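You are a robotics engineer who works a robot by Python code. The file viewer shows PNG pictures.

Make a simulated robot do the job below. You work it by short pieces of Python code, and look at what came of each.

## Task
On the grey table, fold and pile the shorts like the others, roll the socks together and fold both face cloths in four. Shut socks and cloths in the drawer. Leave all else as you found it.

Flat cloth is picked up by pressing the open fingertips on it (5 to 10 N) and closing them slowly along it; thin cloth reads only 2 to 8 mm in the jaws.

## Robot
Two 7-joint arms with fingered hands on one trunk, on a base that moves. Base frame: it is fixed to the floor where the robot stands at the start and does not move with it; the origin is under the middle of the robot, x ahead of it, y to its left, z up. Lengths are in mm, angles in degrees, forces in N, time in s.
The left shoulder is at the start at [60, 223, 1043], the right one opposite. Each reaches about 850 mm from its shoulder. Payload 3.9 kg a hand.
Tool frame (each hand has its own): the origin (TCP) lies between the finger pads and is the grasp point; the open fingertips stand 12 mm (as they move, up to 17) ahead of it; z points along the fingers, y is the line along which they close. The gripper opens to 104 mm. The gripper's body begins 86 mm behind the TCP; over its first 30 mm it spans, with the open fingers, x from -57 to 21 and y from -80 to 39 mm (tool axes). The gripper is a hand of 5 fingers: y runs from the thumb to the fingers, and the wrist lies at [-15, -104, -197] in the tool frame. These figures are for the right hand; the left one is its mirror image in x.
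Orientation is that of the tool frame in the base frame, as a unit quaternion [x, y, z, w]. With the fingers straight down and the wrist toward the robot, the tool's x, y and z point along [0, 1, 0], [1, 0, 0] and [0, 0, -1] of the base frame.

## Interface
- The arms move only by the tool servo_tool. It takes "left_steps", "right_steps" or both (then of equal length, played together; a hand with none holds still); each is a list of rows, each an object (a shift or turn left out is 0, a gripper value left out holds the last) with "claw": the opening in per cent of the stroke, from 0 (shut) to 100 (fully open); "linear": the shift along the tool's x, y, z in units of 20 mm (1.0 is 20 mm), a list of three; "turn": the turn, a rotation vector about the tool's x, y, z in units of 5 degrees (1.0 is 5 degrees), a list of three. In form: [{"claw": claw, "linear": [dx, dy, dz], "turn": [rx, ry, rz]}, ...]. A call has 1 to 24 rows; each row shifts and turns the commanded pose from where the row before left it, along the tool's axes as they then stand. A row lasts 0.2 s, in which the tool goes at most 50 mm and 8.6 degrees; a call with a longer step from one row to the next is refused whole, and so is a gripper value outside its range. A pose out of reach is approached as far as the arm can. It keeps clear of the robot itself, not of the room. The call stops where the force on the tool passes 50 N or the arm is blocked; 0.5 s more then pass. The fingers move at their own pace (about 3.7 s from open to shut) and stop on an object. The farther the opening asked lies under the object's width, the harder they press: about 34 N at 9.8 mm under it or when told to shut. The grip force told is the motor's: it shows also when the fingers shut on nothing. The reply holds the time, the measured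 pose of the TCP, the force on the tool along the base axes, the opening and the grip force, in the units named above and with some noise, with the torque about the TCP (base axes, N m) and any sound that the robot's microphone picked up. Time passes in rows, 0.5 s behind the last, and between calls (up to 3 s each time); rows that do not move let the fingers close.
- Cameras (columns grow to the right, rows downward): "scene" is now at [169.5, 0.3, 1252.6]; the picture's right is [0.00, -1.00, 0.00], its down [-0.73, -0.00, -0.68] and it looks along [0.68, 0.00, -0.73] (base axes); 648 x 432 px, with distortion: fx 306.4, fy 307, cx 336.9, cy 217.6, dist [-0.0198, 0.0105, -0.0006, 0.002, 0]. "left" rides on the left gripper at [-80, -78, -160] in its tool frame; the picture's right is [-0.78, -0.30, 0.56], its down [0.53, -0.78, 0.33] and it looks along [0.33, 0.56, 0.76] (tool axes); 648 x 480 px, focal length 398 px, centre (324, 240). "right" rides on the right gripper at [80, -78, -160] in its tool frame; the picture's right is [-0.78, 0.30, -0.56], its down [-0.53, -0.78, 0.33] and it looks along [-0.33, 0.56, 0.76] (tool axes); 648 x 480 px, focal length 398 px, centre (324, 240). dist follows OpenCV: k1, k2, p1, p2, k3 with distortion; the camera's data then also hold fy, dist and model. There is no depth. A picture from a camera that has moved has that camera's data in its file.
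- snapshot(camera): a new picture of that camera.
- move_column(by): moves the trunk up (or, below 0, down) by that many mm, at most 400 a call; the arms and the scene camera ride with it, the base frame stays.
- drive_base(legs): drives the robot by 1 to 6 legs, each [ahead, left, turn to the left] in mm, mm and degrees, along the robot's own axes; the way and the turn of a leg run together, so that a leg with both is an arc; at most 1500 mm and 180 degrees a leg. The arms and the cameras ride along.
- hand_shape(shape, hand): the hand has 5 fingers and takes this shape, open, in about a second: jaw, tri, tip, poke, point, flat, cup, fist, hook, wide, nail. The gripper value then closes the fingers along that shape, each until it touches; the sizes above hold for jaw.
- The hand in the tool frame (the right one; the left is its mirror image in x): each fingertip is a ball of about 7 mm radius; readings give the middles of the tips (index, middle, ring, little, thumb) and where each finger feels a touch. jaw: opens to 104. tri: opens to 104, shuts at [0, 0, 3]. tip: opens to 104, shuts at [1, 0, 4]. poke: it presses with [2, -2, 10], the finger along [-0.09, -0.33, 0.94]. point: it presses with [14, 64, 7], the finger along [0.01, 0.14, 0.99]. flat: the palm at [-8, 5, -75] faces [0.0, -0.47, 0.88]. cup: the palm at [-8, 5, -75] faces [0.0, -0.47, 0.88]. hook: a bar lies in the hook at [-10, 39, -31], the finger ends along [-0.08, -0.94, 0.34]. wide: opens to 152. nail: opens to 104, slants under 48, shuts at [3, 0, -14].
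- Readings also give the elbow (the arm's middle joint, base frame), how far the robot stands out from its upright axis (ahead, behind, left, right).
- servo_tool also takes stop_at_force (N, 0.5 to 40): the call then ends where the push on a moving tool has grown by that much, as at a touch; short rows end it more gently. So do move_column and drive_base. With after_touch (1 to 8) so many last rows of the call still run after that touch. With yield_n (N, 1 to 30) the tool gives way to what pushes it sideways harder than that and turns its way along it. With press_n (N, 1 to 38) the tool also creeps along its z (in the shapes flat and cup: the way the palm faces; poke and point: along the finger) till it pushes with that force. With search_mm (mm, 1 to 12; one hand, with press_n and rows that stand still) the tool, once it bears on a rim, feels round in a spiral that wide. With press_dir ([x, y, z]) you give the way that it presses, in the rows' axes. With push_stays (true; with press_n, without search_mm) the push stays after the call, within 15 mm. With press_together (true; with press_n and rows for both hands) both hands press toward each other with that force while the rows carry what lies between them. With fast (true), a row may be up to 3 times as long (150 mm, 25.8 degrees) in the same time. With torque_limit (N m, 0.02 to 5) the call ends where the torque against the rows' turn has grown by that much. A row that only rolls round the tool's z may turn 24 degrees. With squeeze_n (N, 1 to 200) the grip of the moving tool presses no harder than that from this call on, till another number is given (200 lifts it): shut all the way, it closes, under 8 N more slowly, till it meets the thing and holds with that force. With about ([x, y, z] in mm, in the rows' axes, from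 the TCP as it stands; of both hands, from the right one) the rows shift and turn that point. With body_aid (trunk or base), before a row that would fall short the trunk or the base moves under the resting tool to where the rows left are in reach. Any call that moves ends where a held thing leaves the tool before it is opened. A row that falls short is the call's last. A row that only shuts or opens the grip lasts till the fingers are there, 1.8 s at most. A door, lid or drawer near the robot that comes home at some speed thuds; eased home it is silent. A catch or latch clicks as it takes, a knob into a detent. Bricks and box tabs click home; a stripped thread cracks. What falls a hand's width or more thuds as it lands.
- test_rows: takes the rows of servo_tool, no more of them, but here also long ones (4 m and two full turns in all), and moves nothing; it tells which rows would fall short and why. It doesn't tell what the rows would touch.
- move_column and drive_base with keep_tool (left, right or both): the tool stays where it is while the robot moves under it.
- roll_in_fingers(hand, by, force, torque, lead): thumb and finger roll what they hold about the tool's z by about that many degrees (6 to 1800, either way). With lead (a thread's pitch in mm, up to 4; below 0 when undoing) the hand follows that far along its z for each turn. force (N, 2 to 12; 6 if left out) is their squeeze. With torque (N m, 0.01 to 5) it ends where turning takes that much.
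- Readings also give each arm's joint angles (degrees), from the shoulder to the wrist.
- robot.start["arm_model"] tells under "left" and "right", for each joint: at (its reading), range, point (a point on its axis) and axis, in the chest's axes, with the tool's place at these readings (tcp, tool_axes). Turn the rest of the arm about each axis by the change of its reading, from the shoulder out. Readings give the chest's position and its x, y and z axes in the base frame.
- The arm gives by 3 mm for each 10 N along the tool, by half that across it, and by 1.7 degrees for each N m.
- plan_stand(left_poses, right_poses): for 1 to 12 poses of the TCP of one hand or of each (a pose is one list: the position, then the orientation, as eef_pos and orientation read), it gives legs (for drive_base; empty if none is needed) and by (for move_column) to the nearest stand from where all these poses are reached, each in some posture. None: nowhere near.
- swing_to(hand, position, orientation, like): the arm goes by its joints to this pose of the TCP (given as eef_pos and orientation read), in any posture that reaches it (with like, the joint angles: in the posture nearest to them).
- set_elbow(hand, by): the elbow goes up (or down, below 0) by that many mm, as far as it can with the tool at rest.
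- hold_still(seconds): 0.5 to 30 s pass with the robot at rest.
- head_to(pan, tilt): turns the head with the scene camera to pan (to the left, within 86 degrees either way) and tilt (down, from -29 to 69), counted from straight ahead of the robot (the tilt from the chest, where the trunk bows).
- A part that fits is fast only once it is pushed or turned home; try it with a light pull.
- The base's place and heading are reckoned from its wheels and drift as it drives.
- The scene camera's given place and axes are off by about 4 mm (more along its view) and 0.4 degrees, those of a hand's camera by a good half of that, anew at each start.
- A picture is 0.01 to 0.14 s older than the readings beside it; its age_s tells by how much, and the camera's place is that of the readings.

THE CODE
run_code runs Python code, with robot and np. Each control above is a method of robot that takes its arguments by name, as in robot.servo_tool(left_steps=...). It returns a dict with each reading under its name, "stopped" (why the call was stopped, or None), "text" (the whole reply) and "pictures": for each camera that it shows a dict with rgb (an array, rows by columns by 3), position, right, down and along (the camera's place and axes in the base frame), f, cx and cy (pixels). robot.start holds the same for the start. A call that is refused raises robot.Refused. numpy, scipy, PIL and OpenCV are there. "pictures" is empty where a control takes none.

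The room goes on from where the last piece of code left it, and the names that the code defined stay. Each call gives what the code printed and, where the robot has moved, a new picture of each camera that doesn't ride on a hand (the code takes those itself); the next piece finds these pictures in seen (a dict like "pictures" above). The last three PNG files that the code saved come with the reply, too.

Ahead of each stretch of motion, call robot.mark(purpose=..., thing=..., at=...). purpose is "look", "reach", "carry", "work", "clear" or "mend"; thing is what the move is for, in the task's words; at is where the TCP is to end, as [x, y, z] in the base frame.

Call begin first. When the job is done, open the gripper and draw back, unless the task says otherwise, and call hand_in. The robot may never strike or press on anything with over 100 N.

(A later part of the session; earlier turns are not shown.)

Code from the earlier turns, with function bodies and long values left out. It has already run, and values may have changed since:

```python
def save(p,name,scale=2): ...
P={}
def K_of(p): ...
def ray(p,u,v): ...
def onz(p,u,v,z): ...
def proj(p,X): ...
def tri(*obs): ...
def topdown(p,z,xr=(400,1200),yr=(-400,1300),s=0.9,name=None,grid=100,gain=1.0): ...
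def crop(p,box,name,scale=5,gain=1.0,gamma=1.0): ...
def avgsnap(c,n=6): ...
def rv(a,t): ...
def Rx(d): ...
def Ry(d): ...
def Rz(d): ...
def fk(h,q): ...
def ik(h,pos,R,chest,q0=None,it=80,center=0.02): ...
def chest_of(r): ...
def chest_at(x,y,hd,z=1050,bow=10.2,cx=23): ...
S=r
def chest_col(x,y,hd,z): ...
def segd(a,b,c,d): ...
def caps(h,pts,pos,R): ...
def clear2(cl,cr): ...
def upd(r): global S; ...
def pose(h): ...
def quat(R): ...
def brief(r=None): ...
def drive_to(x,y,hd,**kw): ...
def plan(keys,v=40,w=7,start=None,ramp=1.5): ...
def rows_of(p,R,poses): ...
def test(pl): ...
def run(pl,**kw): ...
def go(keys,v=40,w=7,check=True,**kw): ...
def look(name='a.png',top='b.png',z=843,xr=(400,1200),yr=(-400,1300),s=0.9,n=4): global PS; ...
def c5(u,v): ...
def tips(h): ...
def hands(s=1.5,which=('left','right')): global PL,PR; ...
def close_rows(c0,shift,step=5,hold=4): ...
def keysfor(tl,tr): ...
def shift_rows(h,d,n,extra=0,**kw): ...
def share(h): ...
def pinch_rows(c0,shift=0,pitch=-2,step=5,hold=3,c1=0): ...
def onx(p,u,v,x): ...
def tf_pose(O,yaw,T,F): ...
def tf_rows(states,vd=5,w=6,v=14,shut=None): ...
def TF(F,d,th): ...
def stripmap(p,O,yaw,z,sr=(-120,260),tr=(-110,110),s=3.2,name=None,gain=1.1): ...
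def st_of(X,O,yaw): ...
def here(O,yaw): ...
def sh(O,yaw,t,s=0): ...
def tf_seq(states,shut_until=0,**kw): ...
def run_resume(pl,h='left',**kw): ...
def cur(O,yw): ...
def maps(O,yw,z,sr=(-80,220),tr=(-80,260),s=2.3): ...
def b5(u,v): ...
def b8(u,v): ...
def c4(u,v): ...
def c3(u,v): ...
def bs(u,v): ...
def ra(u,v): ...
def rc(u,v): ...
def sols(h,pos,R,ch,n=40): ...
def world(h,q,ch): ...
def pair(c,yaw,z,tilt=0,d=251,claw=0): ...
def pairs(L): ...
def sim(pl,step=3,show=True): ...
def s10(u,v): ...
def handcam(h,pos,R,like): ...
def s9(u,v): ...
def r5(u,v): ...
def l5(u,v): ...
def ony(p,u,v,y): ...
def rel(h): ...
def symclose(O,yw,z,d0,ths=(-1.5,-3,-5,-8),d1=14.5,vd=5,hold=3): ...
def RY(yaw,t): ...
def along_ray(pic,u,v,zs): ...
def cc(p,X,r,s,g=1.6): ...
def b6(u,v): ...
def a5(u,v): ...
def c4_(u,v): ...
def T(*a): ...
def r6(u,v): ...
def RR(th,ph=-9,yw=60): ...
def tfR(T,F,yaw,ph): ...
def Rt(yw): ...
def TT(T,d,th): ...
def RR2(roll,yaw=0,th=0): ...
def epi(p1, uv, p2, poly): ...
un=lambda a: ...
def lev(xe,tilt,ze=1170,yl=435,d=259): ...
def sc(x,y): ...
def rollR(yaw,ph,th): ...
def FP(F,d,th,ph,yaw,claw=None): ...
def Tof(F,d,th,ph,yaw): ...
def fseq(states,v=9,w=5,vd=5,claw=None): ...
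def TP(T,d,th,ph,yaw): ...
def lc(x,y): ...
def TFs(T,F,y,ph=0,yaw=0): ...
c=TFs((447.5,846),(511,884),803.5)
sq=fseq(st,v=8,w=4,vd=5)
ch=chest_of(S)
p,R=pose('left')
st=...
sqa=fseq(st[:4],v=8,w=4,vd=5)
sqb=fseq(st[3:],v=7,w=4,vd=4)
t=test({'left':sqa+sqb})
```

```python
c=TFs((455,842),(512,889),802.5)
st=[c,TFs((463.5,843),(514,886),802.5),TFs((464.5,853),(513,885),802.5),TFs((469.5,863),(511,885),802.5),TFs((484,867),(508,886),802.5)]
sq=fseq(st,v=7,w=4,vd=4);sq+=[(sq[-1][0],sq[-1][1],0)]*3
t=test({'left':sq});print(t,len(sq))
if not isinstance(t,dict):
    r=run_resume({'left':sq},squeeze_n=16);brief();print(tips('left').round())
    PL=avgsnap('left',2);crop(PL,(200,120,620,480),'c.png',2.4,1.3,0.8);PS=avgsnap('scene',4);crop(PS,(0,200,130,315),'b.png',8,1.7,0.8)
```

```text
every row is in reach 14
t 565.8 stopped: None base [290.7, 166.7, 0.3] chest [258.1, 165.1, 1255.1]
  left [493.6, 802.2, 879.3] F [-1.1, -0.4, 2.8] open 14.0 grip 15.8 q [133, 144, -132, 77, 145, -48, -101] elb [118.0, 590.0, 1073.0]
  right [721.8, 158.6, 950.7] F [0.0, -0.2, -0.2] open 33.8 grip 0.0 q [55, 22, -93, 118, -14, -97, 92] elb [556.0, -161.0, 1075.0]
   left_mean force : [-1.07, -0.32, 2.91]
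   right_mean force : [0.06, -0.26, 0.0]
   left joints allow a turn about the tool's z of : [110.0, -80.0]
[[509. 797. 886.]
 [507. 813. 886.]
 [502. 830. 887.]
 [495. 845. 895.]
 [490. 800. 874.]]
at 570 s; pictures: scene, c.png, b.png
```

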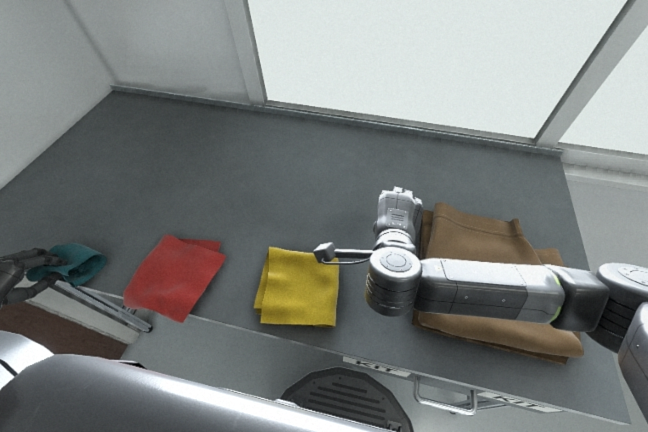

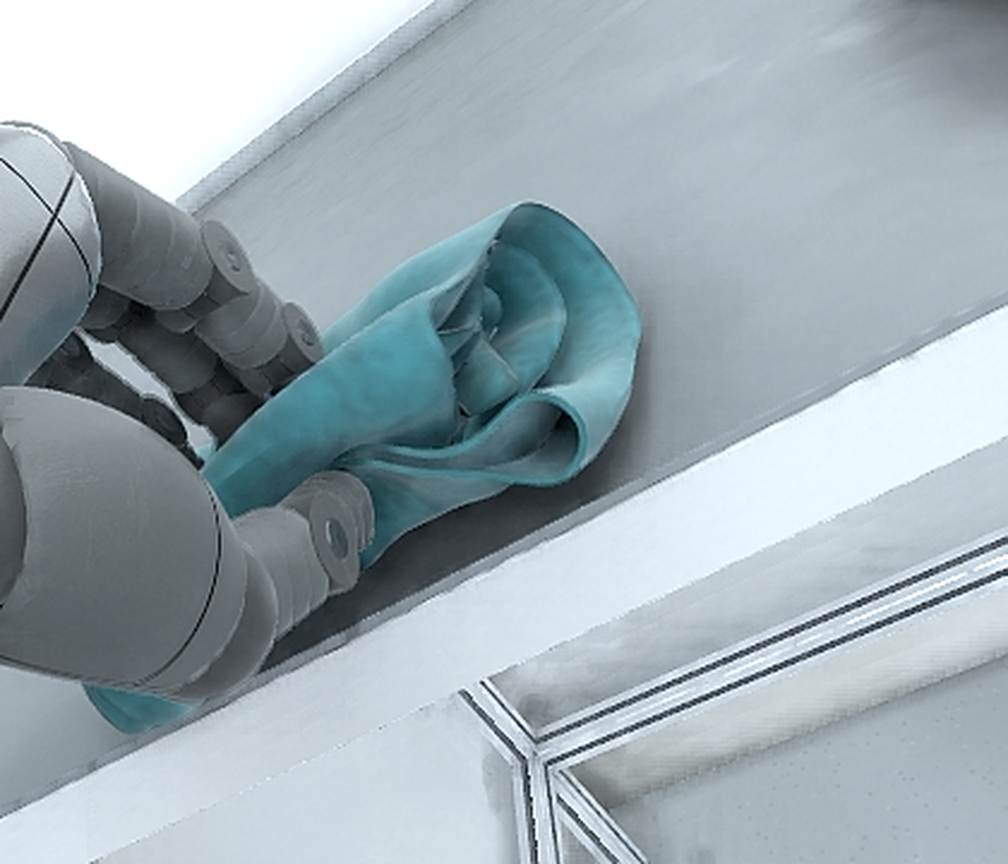

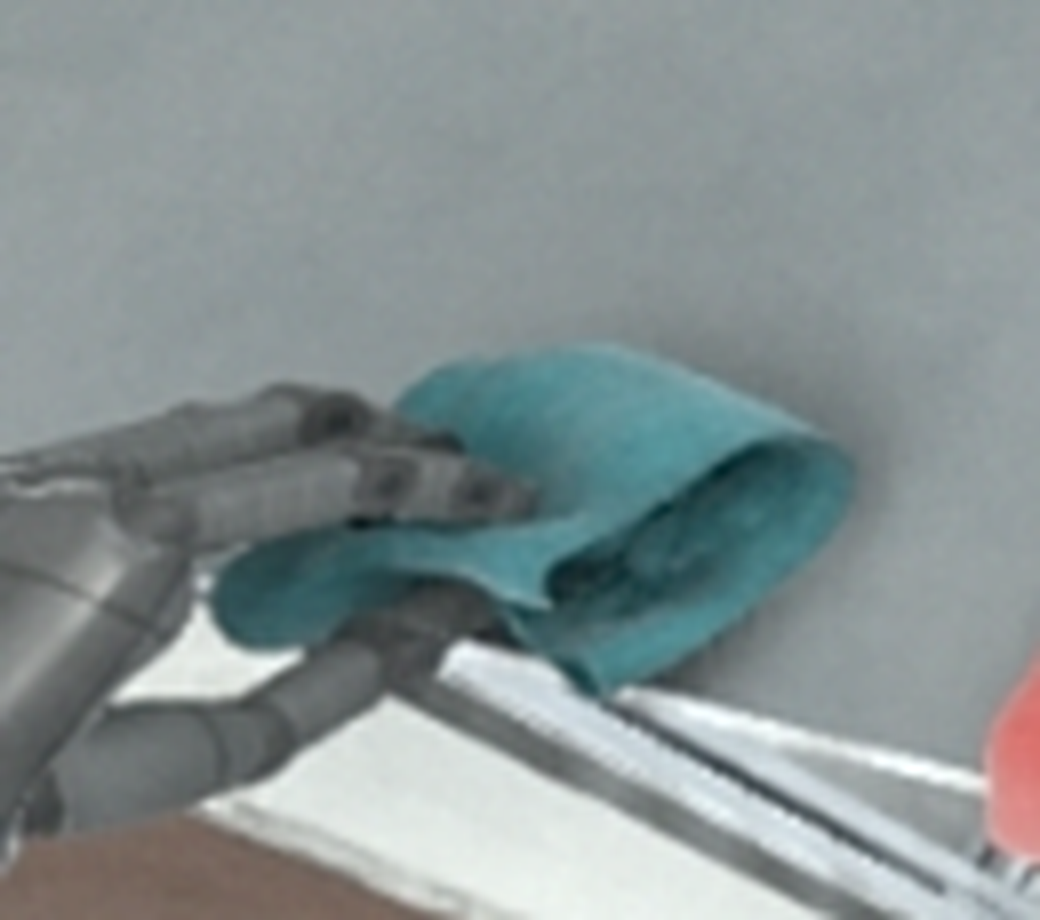

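```python
p,R=pose('left')
for nm,K in [('A',[(p+[3,0,30],RY(0,-33),0),((545,770,965),RY(-8,-12),0),((620,660,1000),RY(-25,0),0),((680,500,1010),RY(-45,-5),0)]),
          ('B',[(p+[5,0,30],RY(0,-30),0),((570,790,960),RY(0,-5),0),((660,720,1000),RY(-10,5),0),((700,500,1010),RY(-40,0),0)])]:
    pl=plan({'left':K},[14,24,30,32],6,ramp=2);t=test(pl);print(nm,t,len(pl['left']));sim(pl,3)
```

```text
A every row is in reach 18
0 l e0 q[133, 144, -130, 78, 141, -48, -98] elb[115, 589, 1068] wr[290, 819, 975] gap 275
3 l e0 q[123, 139, -126, 88, 131, -42, -80] elb[104, 616, 1116] wr[317, 820, 1046] gap 275
6 l e0 q[102, 122, -116, 97, 120, -38, -53] elb[143, 676, 1213] wr[407, 805, 1137] gap 275
9 l e0 q[92, 110, -105, 104, 110, -43, -39] elb[199, 702, 1245] wr[490, 754, 1182] gap 275
12 l e0 q[88, 100, -99, 109, 106, -45, -31] elb[255, 714, 1253] wr[553, 689, 1199] gap 275
15 l e0 q[85, 90, -96, 113, 105, -42, -29] elb[310, 716, 1251] wr[593, 621, 1199] gap 234
17 l e0 q[83, 87, -94, 114, 103, -41, -27] elb[330, 714, 1249] wr[605, 596, 1197] gap 209
B every row is in reach 20
0 l e0 q[133, 144, -130, 79, 141, -47, -97] elb[115, 590, 1069] wr[291, 819, 976] gap 275
3 l e0 q[120, 136, -126, 90, 130, -38, -76] elb[104, 624, 1130] wr[325, 817, 1052] gap 275
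6 l e0 q[94, 116, -113, 95, 116, -30, -41] elb[168, 690, 1238] wr[428, 808, 1134] gap 275
9 l e0 q[83, 103, -97, 93, 104, -42, -23] elb[241, 712, 1258] wr[527, 782, 1186] gap 275
12 l e0 q[82, 94, -91, 96, 100, -49, -19] elb[292, 716, 1254] wr[591, 725, 1208] gap 275
15 l e0 q[80, 88, -88, 104, 99, -48, -19] elb[322, 715, 1250] wr[616, 655, 1209] gap 275
18 l e0 q[79, 82, -86, 111, 95, -47, -15] elb[355, 711, 1243] wr[629, 585, 1208] gap 220
19 l e0 q[78, 82, -86, 112, 94, -47, -14] elb[359, 710, 1242] wr[630, 579, 1207] gap 214
at 575 s; pictures: scene
```

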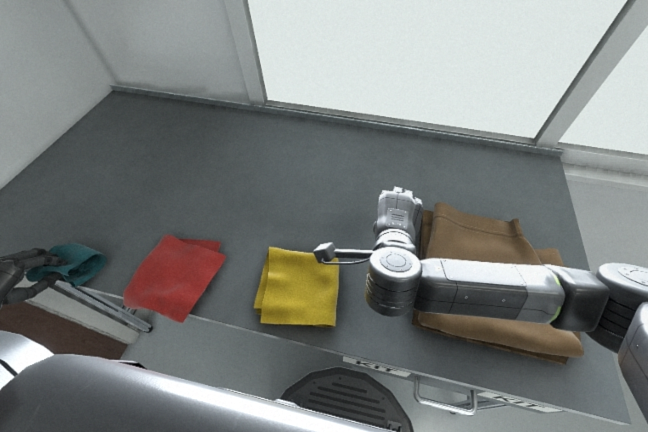

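```python
K=[(p+[3,0,30],RY(0,-33),0),((545,770,965),RY(-8,-14),0),((620,660,1000),RY(-25,-6),0),((690,500,1010),RY(-45,-10),0)]
pl=plan({'left':K},[14,24,30,32],6,ramp=2)
robot.mark(purpose='carry',thing='socks',at=[690,500,1010])
r=run(pl);brief()
look('a.png',None);hands(1.5,('left',))
```

```text
t 579.8 stopped: None base [290.7, 166.7, 0.3] chest [260.1, 165.1, 1255.4]
  left [691.8, 501.1, 1008.4] F [-0.5, -0.1, 0.3] open 10.4 grip 15.5 q [76, 88, -88, 112, 110, -36, -35] elb [328.0, 713.0, 1248.0]
  right [723.2, 158.7, 950.1] F [-0.2, -0.3, 0.1] open 33.8 grip 0.1 q [55, 22, -94, 118, -14, -97, 92] elb [556.0, -161.0, 1075.0]
   left joints allow a turn about the tool's z of : [170.0, -10.0]
at 581 s; pictures: scene, a.png, c.png
```

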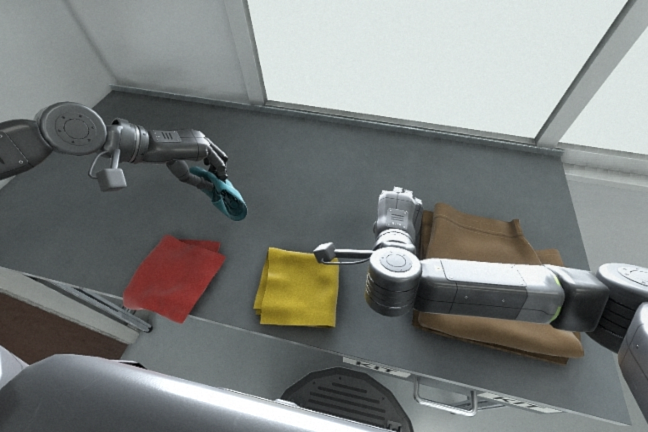

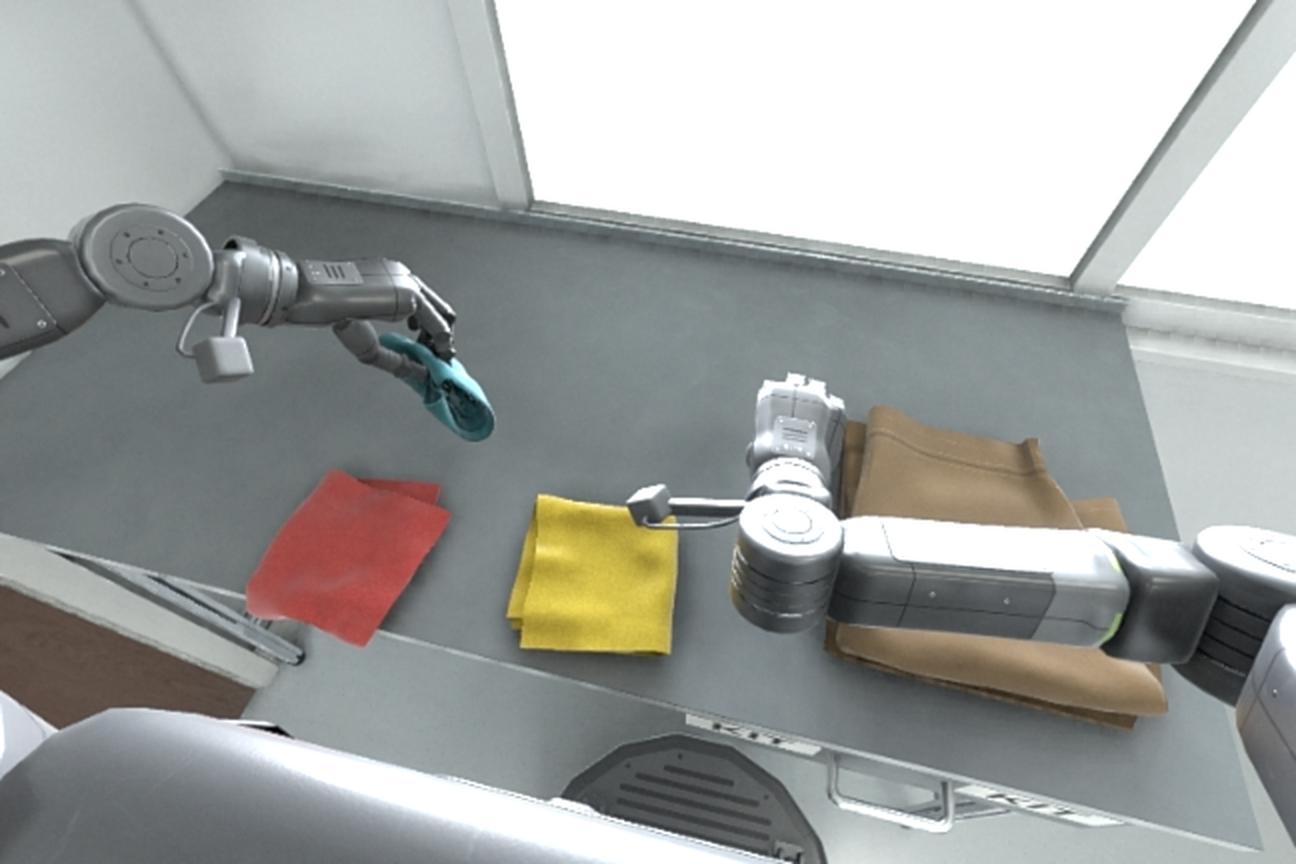

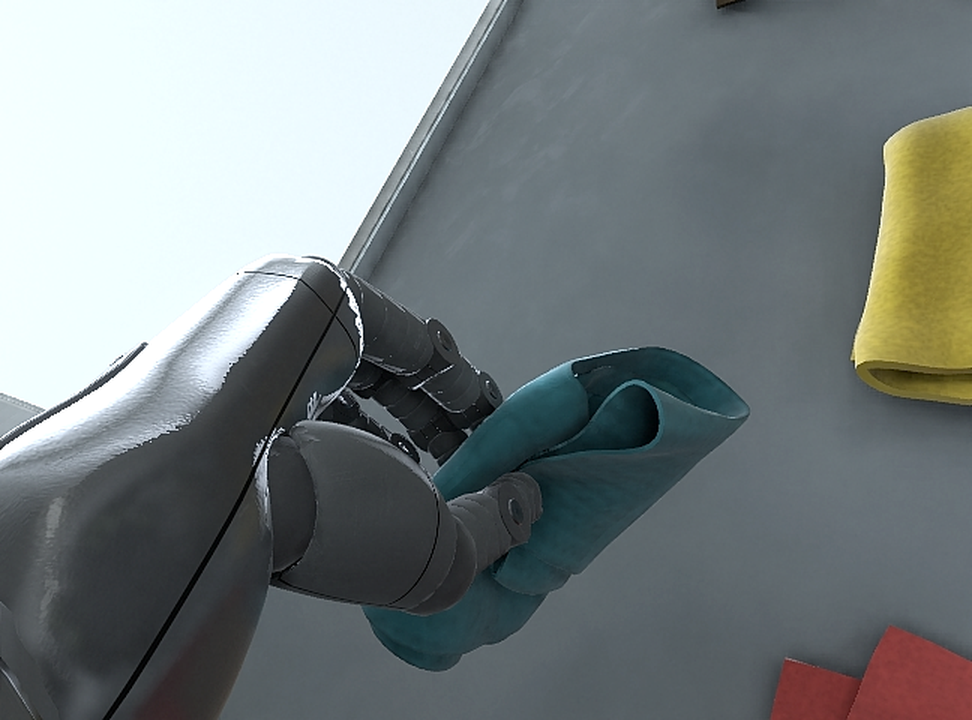

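```python
print(list(P.keys()))
P0=robot.start['pictures']['scene'];crop(P0,(180,270,520,432),'a.png',4,1.3,0.85);crop(PS,(330,340,600,432),'b.png',5,1.3,0.85)
```

```text
['scene', 'left', 'right', 'sceneL', 'down', 'hi', 's1', 'l1', 'r1', 's2', 's3', 'l3', 'r3', 's4', 'r4', 'r5', 'r6']
at 581 s; pictures: a.png, b.png
```

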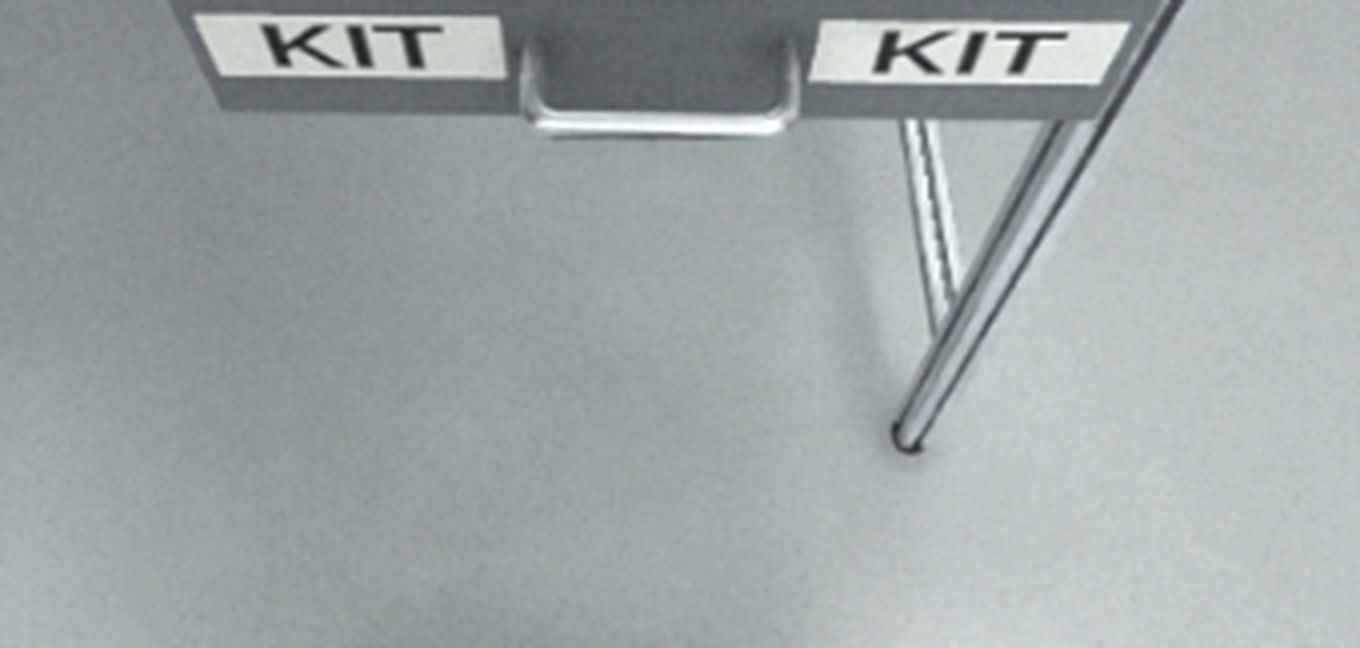

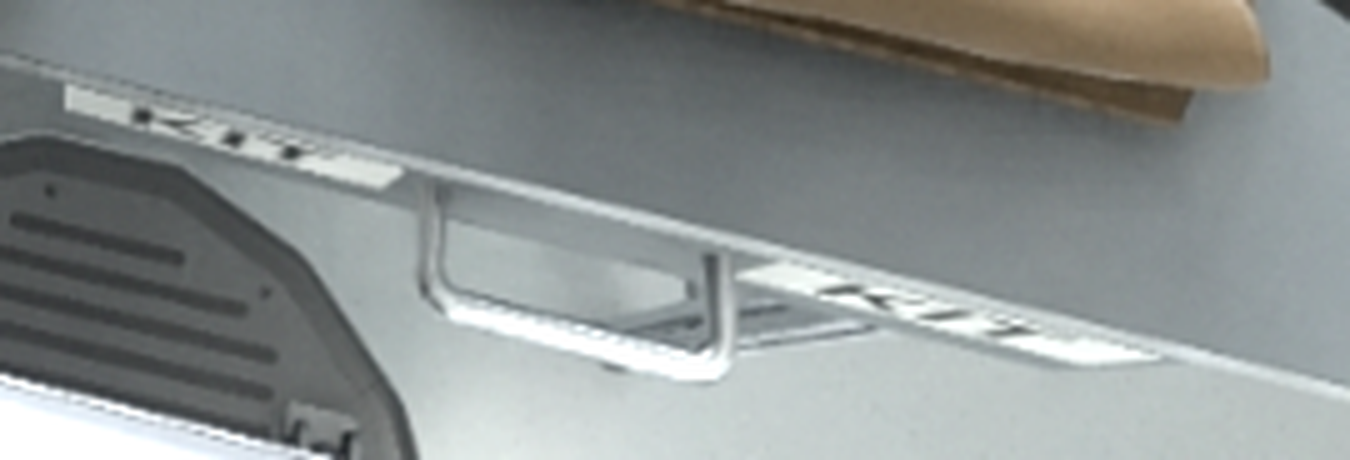

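```python
def a0(x,y): return (P0,180+x/4-.4,270+y/4-.4)
def b0(x,y): return (PS,330+x/5-.4,340+y/5-.4)
for nm,a,b in [('bendL',(540,120),(438,298)),('bendR',(783,123),(713,366)),('baseL',(533,45),(433,183)),('baseR',(788,48),(718,255)),('lab1 TL',(195,15),(65,86)),('lab1 BL',(220,75),(65,112)),('lab1 BR',(505,79),(382,191)),('lab2 TR',(1131,23),(1163,356)),('lab2 BR',(1104,86),(1092,363))]:
    print(nm,tri(a0(*a),b0(*b)))
for nm,a in [('BL',(218,108)),('BR',(1092,119))]: print(nm,onx(*a0(*a),472).round())
PH=dict(PS)
```

```text
bendL (array([433. ,  38.6, 761. ]), [1.4, 1.4])
bendR (array([433.6, -68.3, 756.5]), [0.7, 0.7])
baseL (array([473.8,  43.3, 757.3]), [2.2, 2.2])
baseR (array([474. , -73.9, 751.9]), [0.1, 0.1])
lab1 TL (array([474.2, 196.4, 780. ]), [1.2, 1.2])
lab1 BL (array([472.2, 195.9, 731.5]), [1.9, 1.9])
lab1 BR (array([471. ,  58.5, 730.7]), [1.8, 1.8])
lab2 TR (array([ 470.4, -225.8,  779. ]), [0.1, 0.1])
lab2 BR (array([ 471.4, -230.7,  722.1]), [0.8, 0.8])
BL [472. 207. 697.]
BR [ 472. -234.  687.]
at 581 s; pictures: none, as the robot has not moved
```

```python
bx,by,_=S['robot x, y, heading']
def tst(stand,yaw0,yaw1,th,pull=290):
    off=np.array([bx-stand[0],by-stand[1],0]);H=np.array([431,-15,757.])+off
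    K=[(H+[-60,20,120],RY(yaw0,th)),(H,RY(yaw0,th)),(H-[pull,0,0],RY(yaw1,th))]
    pl=plan({'right':K},[60,60,30],12);p,R=pose('right')
    r=robot.test_rows(right_steps=rows_of(p,R,pl['right'][-24:]))
    bad=[v for k,v in r.items() if 'short' in k];print(stand,yaw0,yaw1,th,len(pl['right']),bad[0][:170] if bad else 'ok');return pl
for a in [((-30,130),0,0,-30),((-30,130),10,20,-30),((-40,70),10,20,-30),((-40,70),20,20,-30),((-40,100),15,15,-35),((-60,100),0,0,-30)]:
    pl=tst(*a);sim(pl,100)
```

```text
(-30, 130) 0 0 -30 16 ok
0 r e0 q[53, 25, -93, 120, -16, -96, 92] elb[543, -176, 1071] wr[526, 126, 1063] gap 230
15 r e0 q[-3, 43, -91, 112, -72, -84, 111] elb[287, -268, 1004] wr[273, 7, 876] gap 330
(-30, 130) 10 20 -30 16 ok
0 r e0 q[53, 25, -93, 120, -16, -95, 91] elb[543, -179, 1073] wr[526, 123, 1063] gap 233
15 r e0 q[3, 53, -95, 113, -78, -66, 114] elb[308, -308, 1044] wr[289, -57, 876] gap 330
(-40, 70) 10 20 -30 15 ok
0 r e0 q[53, 25, -94, 119, -16, -94, 92] elb[542, -178, 1070] wr[527, 124, 1056] gap 231
14 r e0 q[5, 44, -97, 112, -72, -68, 105] elb[322, -270, 1006] wr[299, 3, 876] gap 330
(-40, 70) 20 20 -30 15 ok
0 r e0 q[53, 26, -94, 120, -16, -91, 92] elb[541, -184, 1074] wr[527, 118, 1056] gap 237
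14 r e0 q[4, 44, -95, 112, -73, -67, 105] elb[316, -270, 1006] wr[299, 3, 876] gap 330
(-40, 100) 15 15 -35 16 ok
0 r e0 q[53, 26, -94, 120, -17, -93, 92] elb[542, -181, 1072] wr[527, 121, 1058] gap 234
15 r e0 q[1, 45, -94, 109, -80, -73, 113] elb[303, -276, 1010] wr[284, -14, 859] gap 330
(-60, 100) 0 0 -30 16 ok
0 r e0 q[53, 25, -93, 118, -15, -95, 92] elb[544, -176, 1071] wr[533, 127, 1059] gap 227
15 r e0 q[1, 38, -90, 111, -67, -83, 106] elb[304, -245, 986] wr[303, 37, 876] gap 330
at 581 s; pictures: scene
```

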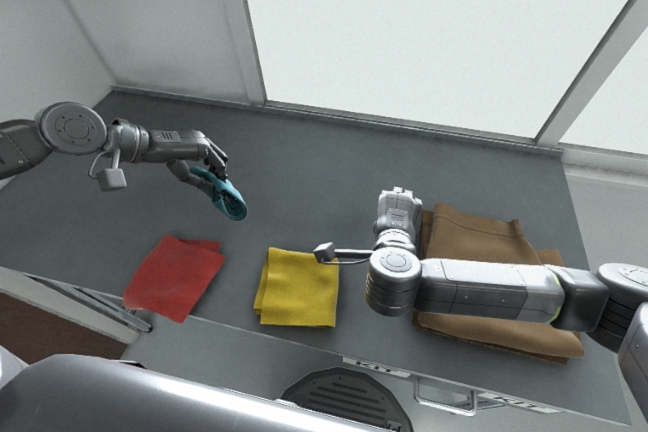

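```python
robot.mark(purpose='carry',thing='socks: to the drawer',at=[360,435,1008])
r=drive_to(-40,100,0);r=upd(robot.head_to(pan=0,tilt=52));brief()
look('a.png',None);hands(1.3)
```

```text
t 584.5 stopped: None base [-53.3, 92.3, -0.2] chest [-83.4, 97.3, 1255.4]
  left [352.0, 428.6, 1008.3] F [-0.7, -0.3, 0.2] open 10.4 grip 16.7 q [76, 88, -88, 112, 110, -36, -35] elb [-9.0, 644.0, 1248.0]
  right [379.7, 85.8, 950.1] F [0.1, -0.4, 0.0] open 33.8 grip 0.1 q [55, 22, -94, 118, -14, -97, 92] elb [209.0, -232.0, 1075.0]
at 585 s; pictures: scene, a.png, c.png
```

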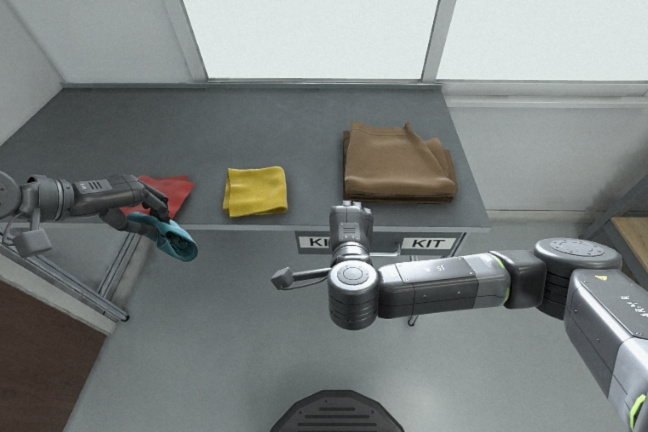

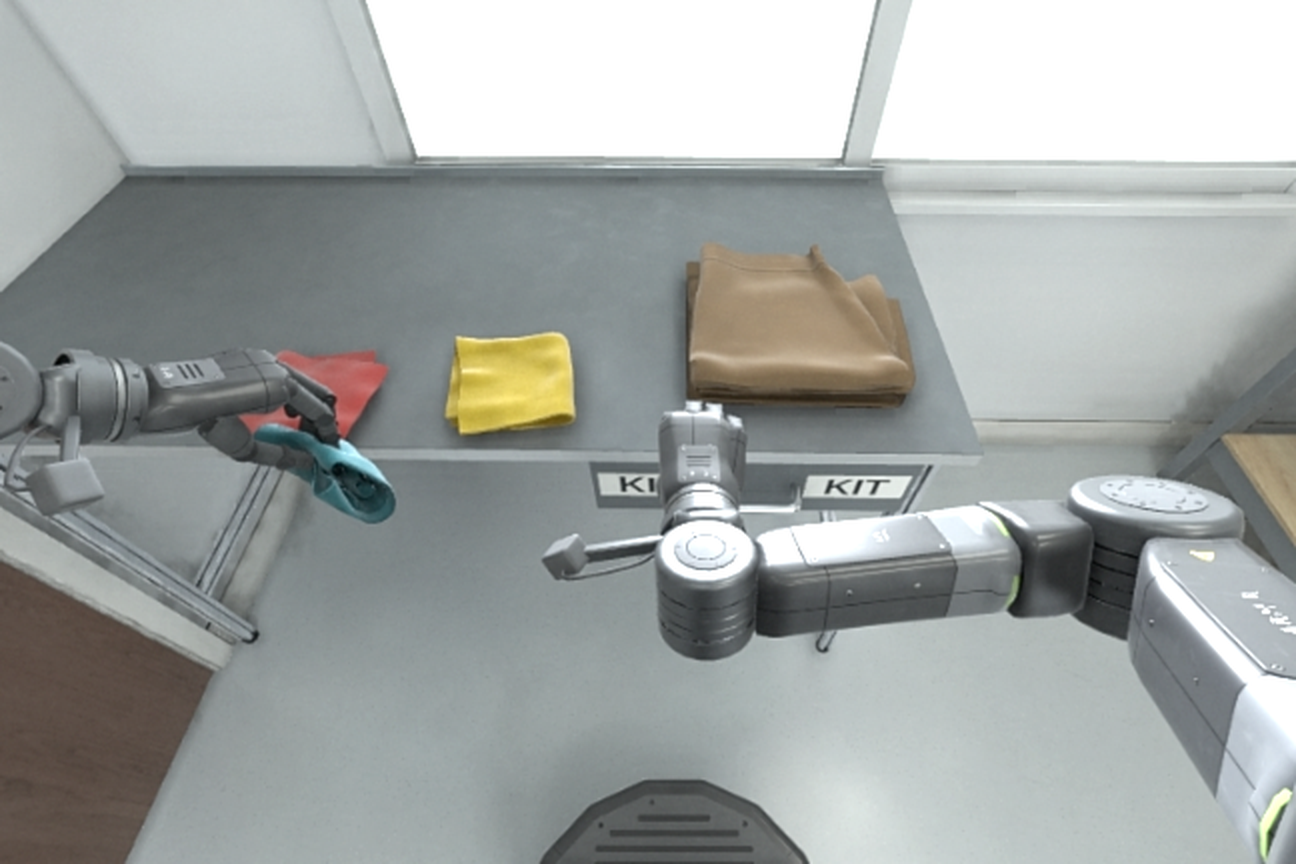

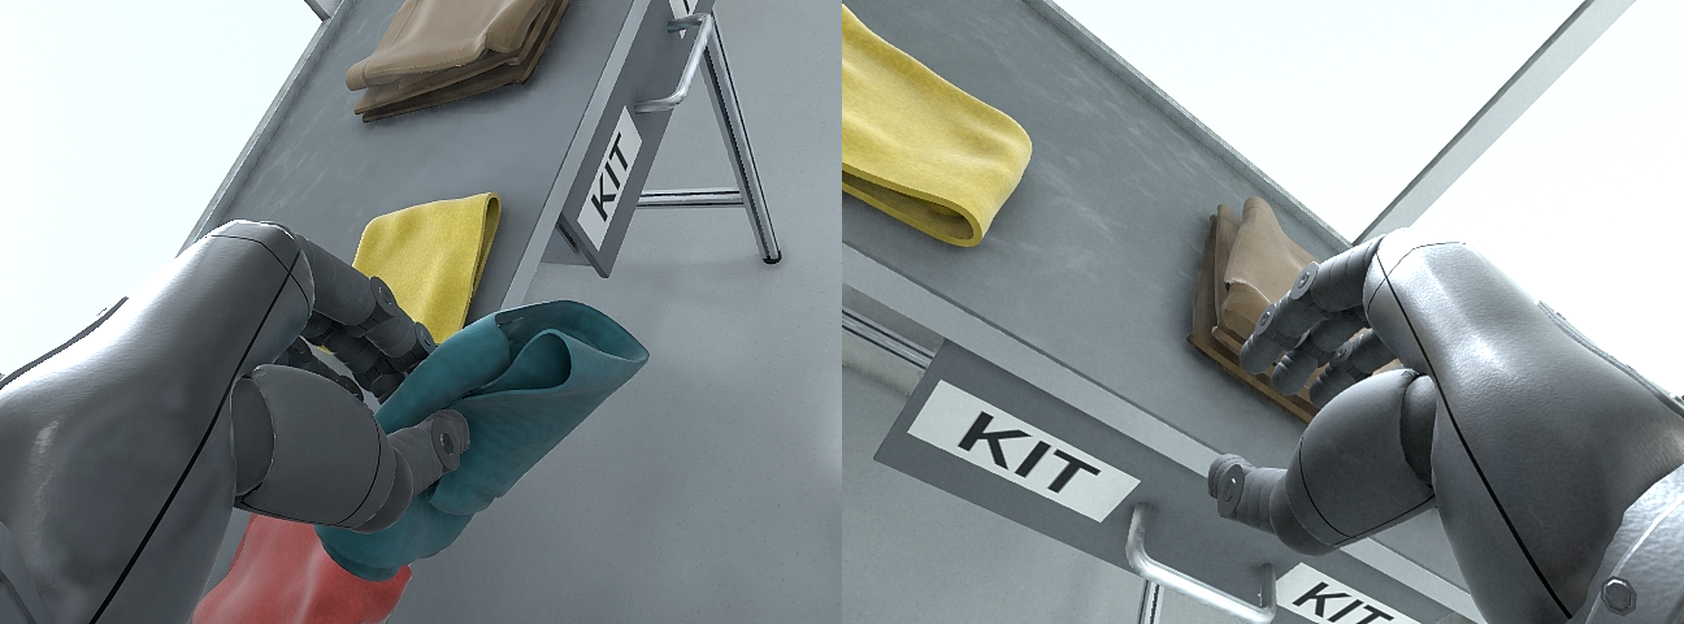

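```python
PL=avgsnap('left',4);PR=avgsnap('right',4)
crop(PL,(410,0,580,225),'a.png',4.5,1.3,0.85);crop(PR,(0,240,380,480),'b.png',3.5,1.3,0.85);crop(PS,(280,215,500,275),'c.png',6,1.3,0.85)
```

```text
at 585 s; pictures: a.png, b.png, c.png
```

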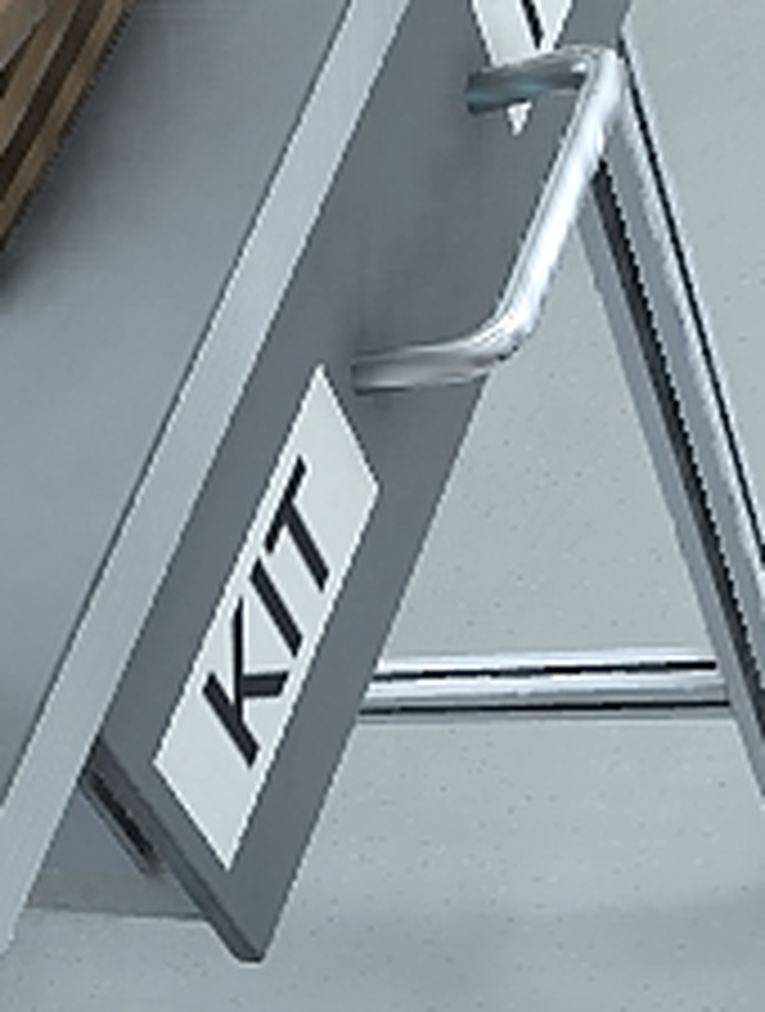

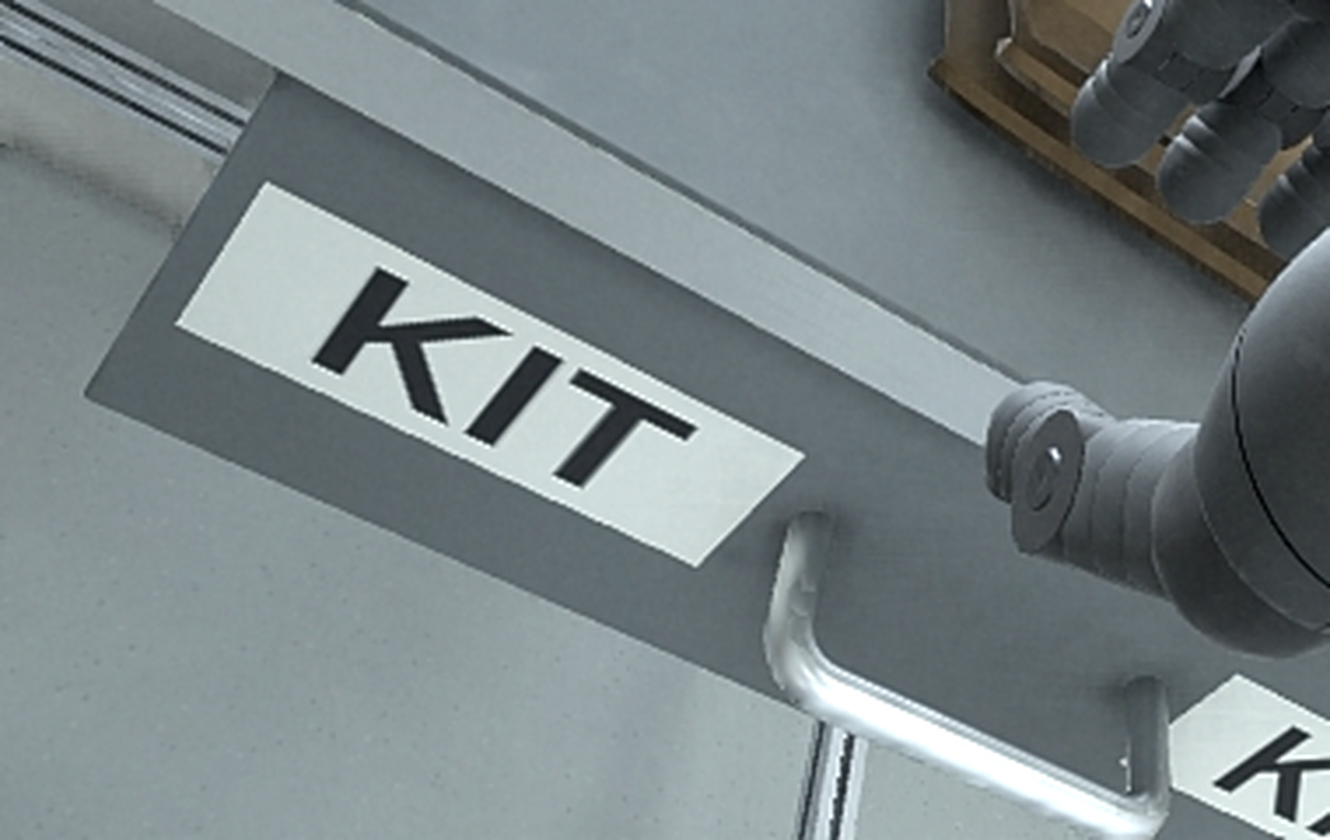

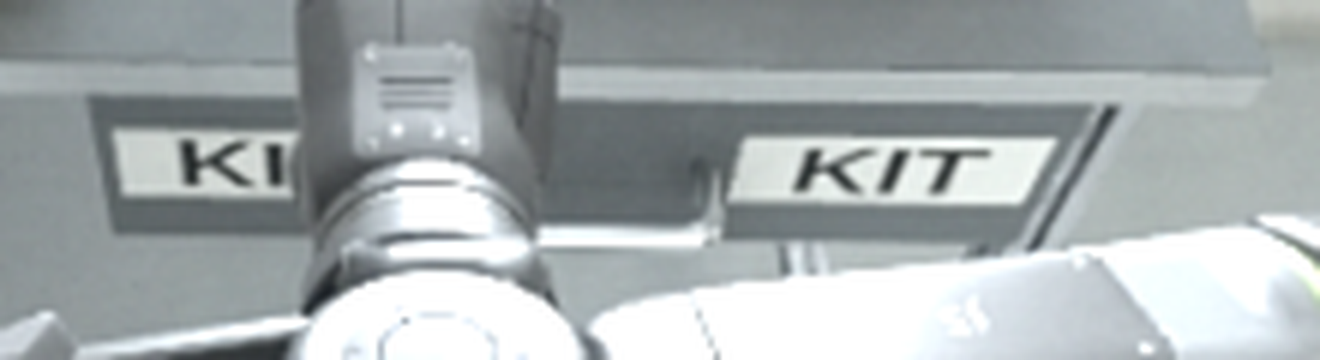

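```python
def l_(x,y): return (PL,410+x/4.5-.4,y/4.5-.4)
def r_(x,y): return (PR,x/3.5-.35,240+y/3.5-.35)
def s_(x,y): return (PS,280+x/6-.4,215+y/6-.4)
for nm,o in [('labTL',(l_(153,765),r_(267,182),s_(110,128))),('labBL',(l_(228,870),r_(175,324),s_(122,198))),('labTR',(l_(321,365),r_(806,455))),('labBR',(l_(379,488),r_(696,568))),
 ('frontBL',(l_(262,960),r_(85,397),s_(113,233))),('baseL',(l_(356,376),r_(808,525))),('baseR',(l_(470,94),r_(1146,688),s_(703,168))),('bendL',(l_(505,345),r_(800,682))),('bendR',(l_(603,66),r_(1143,812),s_(710,236)))]:
    print(nm,tri(*o))
print('bar',epi(PR,r_(970,760)[1:],PL,[l_(520,315)[1:],l_(600,95)[1:]]))
print('edge top',onz(*r_(350,8),853).round(),onz(*r_(1010,378),853).round(),onz(*s_(600,66),853).round(),onz(*s_(1268,74),853).round())
xe=onz(*r_(700,208),853)[0];print('edge bottom',onx(*r_(275,70),xe).round(),onx(*r_(980,443),xe).round())
print('front right',onx(*s_(1092,106),470).round())
```

```text
labTL (array([473.5, 193.7, 791.6]), [1.2, 4.6, 3.5])
labBL (array([472.4, 193.7, 739.2]), [1.0, 4.8, 4.1])
labTR (array([473.3,  54.3, 789.7]), [2.0, 2.0])
labBR (array([473.2,  54.3, 736.9]), [1.6, 1.6])
frontBL (array([474.6, 201.8, 701.7]), [1.2, 4.2, 3.1])
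baseL (array([473.7,  40. , 768.9]), [1.1, 1.1])
baseR (array([466.5, -66.5, 773.1]), [1.8, 2.8, 3.9])
bendL (array([435.3,  31.9, 764.1]), [1.8, 1.8])
bendR (array([430.6, -64.8, 772.6]), [1.1, 3.7, 2.9])
bar (array([420. ,  -3.8, 786.6]), np.float64(0.0))
edge top [466. 193. 853.] [463.  36. 853.] [459. -11. 853.] [ 454. -284.  853.]
edge bottom [463. 198. 833.] [463.  29. 831.]
front right [ 470. -230.  808.]
at 585 s; pictures: none, as the robot has not moved
```

```python
for yaw,th,yy in [(0,-33,0),(10,-33,0),(15,-30,-5)]:
    RH=RY(yaw,th);H=np.array([430,yy,768.])
    K=[(H-75*RH[:,2]+[-15,0,0],RH,30),(H+6*RH[:,2],RH,30),(H-[300,-6,0],RH,30)]
    pl=plan({'right':K},[40,30,25],8);print(yaw,th,len(pl['right']),test(pl));sim(pl,50)
```

```text
0 -33 21 {'right hand would fall short': "row 20, 21 (row 20: the arm would meet the robot's body; short by 18.0 mm and 0.0 degrees; no clear posture reaches the last pose from here; it does with the base 71.0 mm ahead and 71.0 to the left; it does with the tool turned by [13.0, 0.0, 8.0] degrees about the base axes; with body_aid the robot looks for a place from which the rows are in reach)"}
0 r e0 q[53, 23, -93, 118, -16, -95, 92] elb[199, -239, 1069] wr[189, 64, 1058] gap 220
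20 r e0 q[-5, 34, -88, 109, -75, -84, 104] elb[-71, -295, 976] wr[-65, -9, 876] gap 330
10 -33 21 {'right hand would fall short': "row 21 (row 21: the arm would meet the robot's body; short by 6.0 mm and 0.0 degrees; no clear posture reaches the last pose from here; it does with the base 71.0 mm ahead and 71.0 to the left; it does with the tool turned by [7.0, 12.0, 6.0] degrees about the base axes; with body_aid the robot looks for a place from which the rows are in reach)"}
0 r e0 q[53, 24, -93, 118, -16, -94, 92] elb[198, -242, 1071] wr[189, 61, 1059] gap 222
20 r e0 q[-2, 40, -90, 111, -76, -75, 105] elb[-57, -322, 993] wr[-59, -43, 876] gap 330
15 -30 21 every row is in reach
0 r e0 q[53, 24, -93, 118, -15, -94, 92] elb[199, -243, 1072] wr[190, 60, 1060] gap 223
20 r e0 q[0, 44, -90, 115, -72, -69, 103] elb[-49, -340, 1007] wr[-49, -62, 887] gap 330
at 585 s; pictures: scene
```

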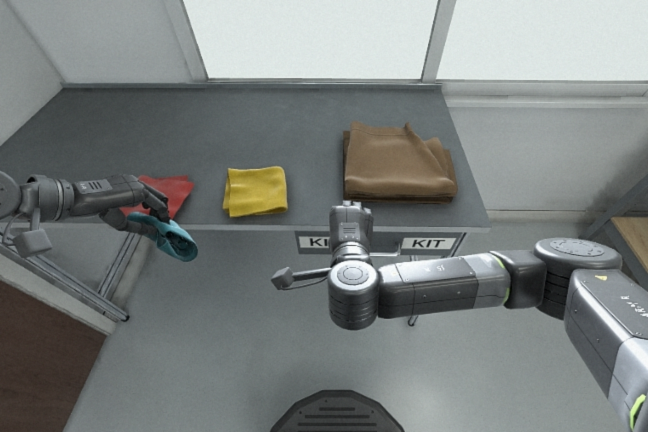

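```python
PR0=dict(PR);RH=RY(7,-31);H=np.array([430,-2,768.])
robot.mark(purpose='reach',thing='drawer handle',at=H.tolist())
r=go({'right':[((368,20,880),RY(5,-31),30),(H-50*RH[:,2],RH,30)]},[38,24],7);brief()
PR=avgsnap('right',3);PL=avgsnap('left',3);crop(PR,(0,100,500,480),'b.png',2.6,1.3,0.85);crop(PL,(410,0,600,225),'a.png',4,1.3,0.85)
```

```text
t 587.4 stopped: None base [-53.3, 92.3, -0.2] chest [-83.4, 96.5, 1255.2]
  left [351.9, 428.5, 1008.3] F [-0.6, -0.4, 0.2] open 10.4 grip 15.5 q [76, 88, -88, 112, 110, -36, -35] elb [-9.0, 644.0, 1248.0]
  right [406.0, -4.8, 811.3] F [-0.3, -0.4, -0.5] open 29.2 grip 0.1 q [48, 36, -103, 102, -30, -66, 109] elb [158.0, -305.0, 1068.0]
   right joints allow a turn about the tool's z of : [150.0, -320.0]
at 587 s; pictures: scene, b.png, a.png
```

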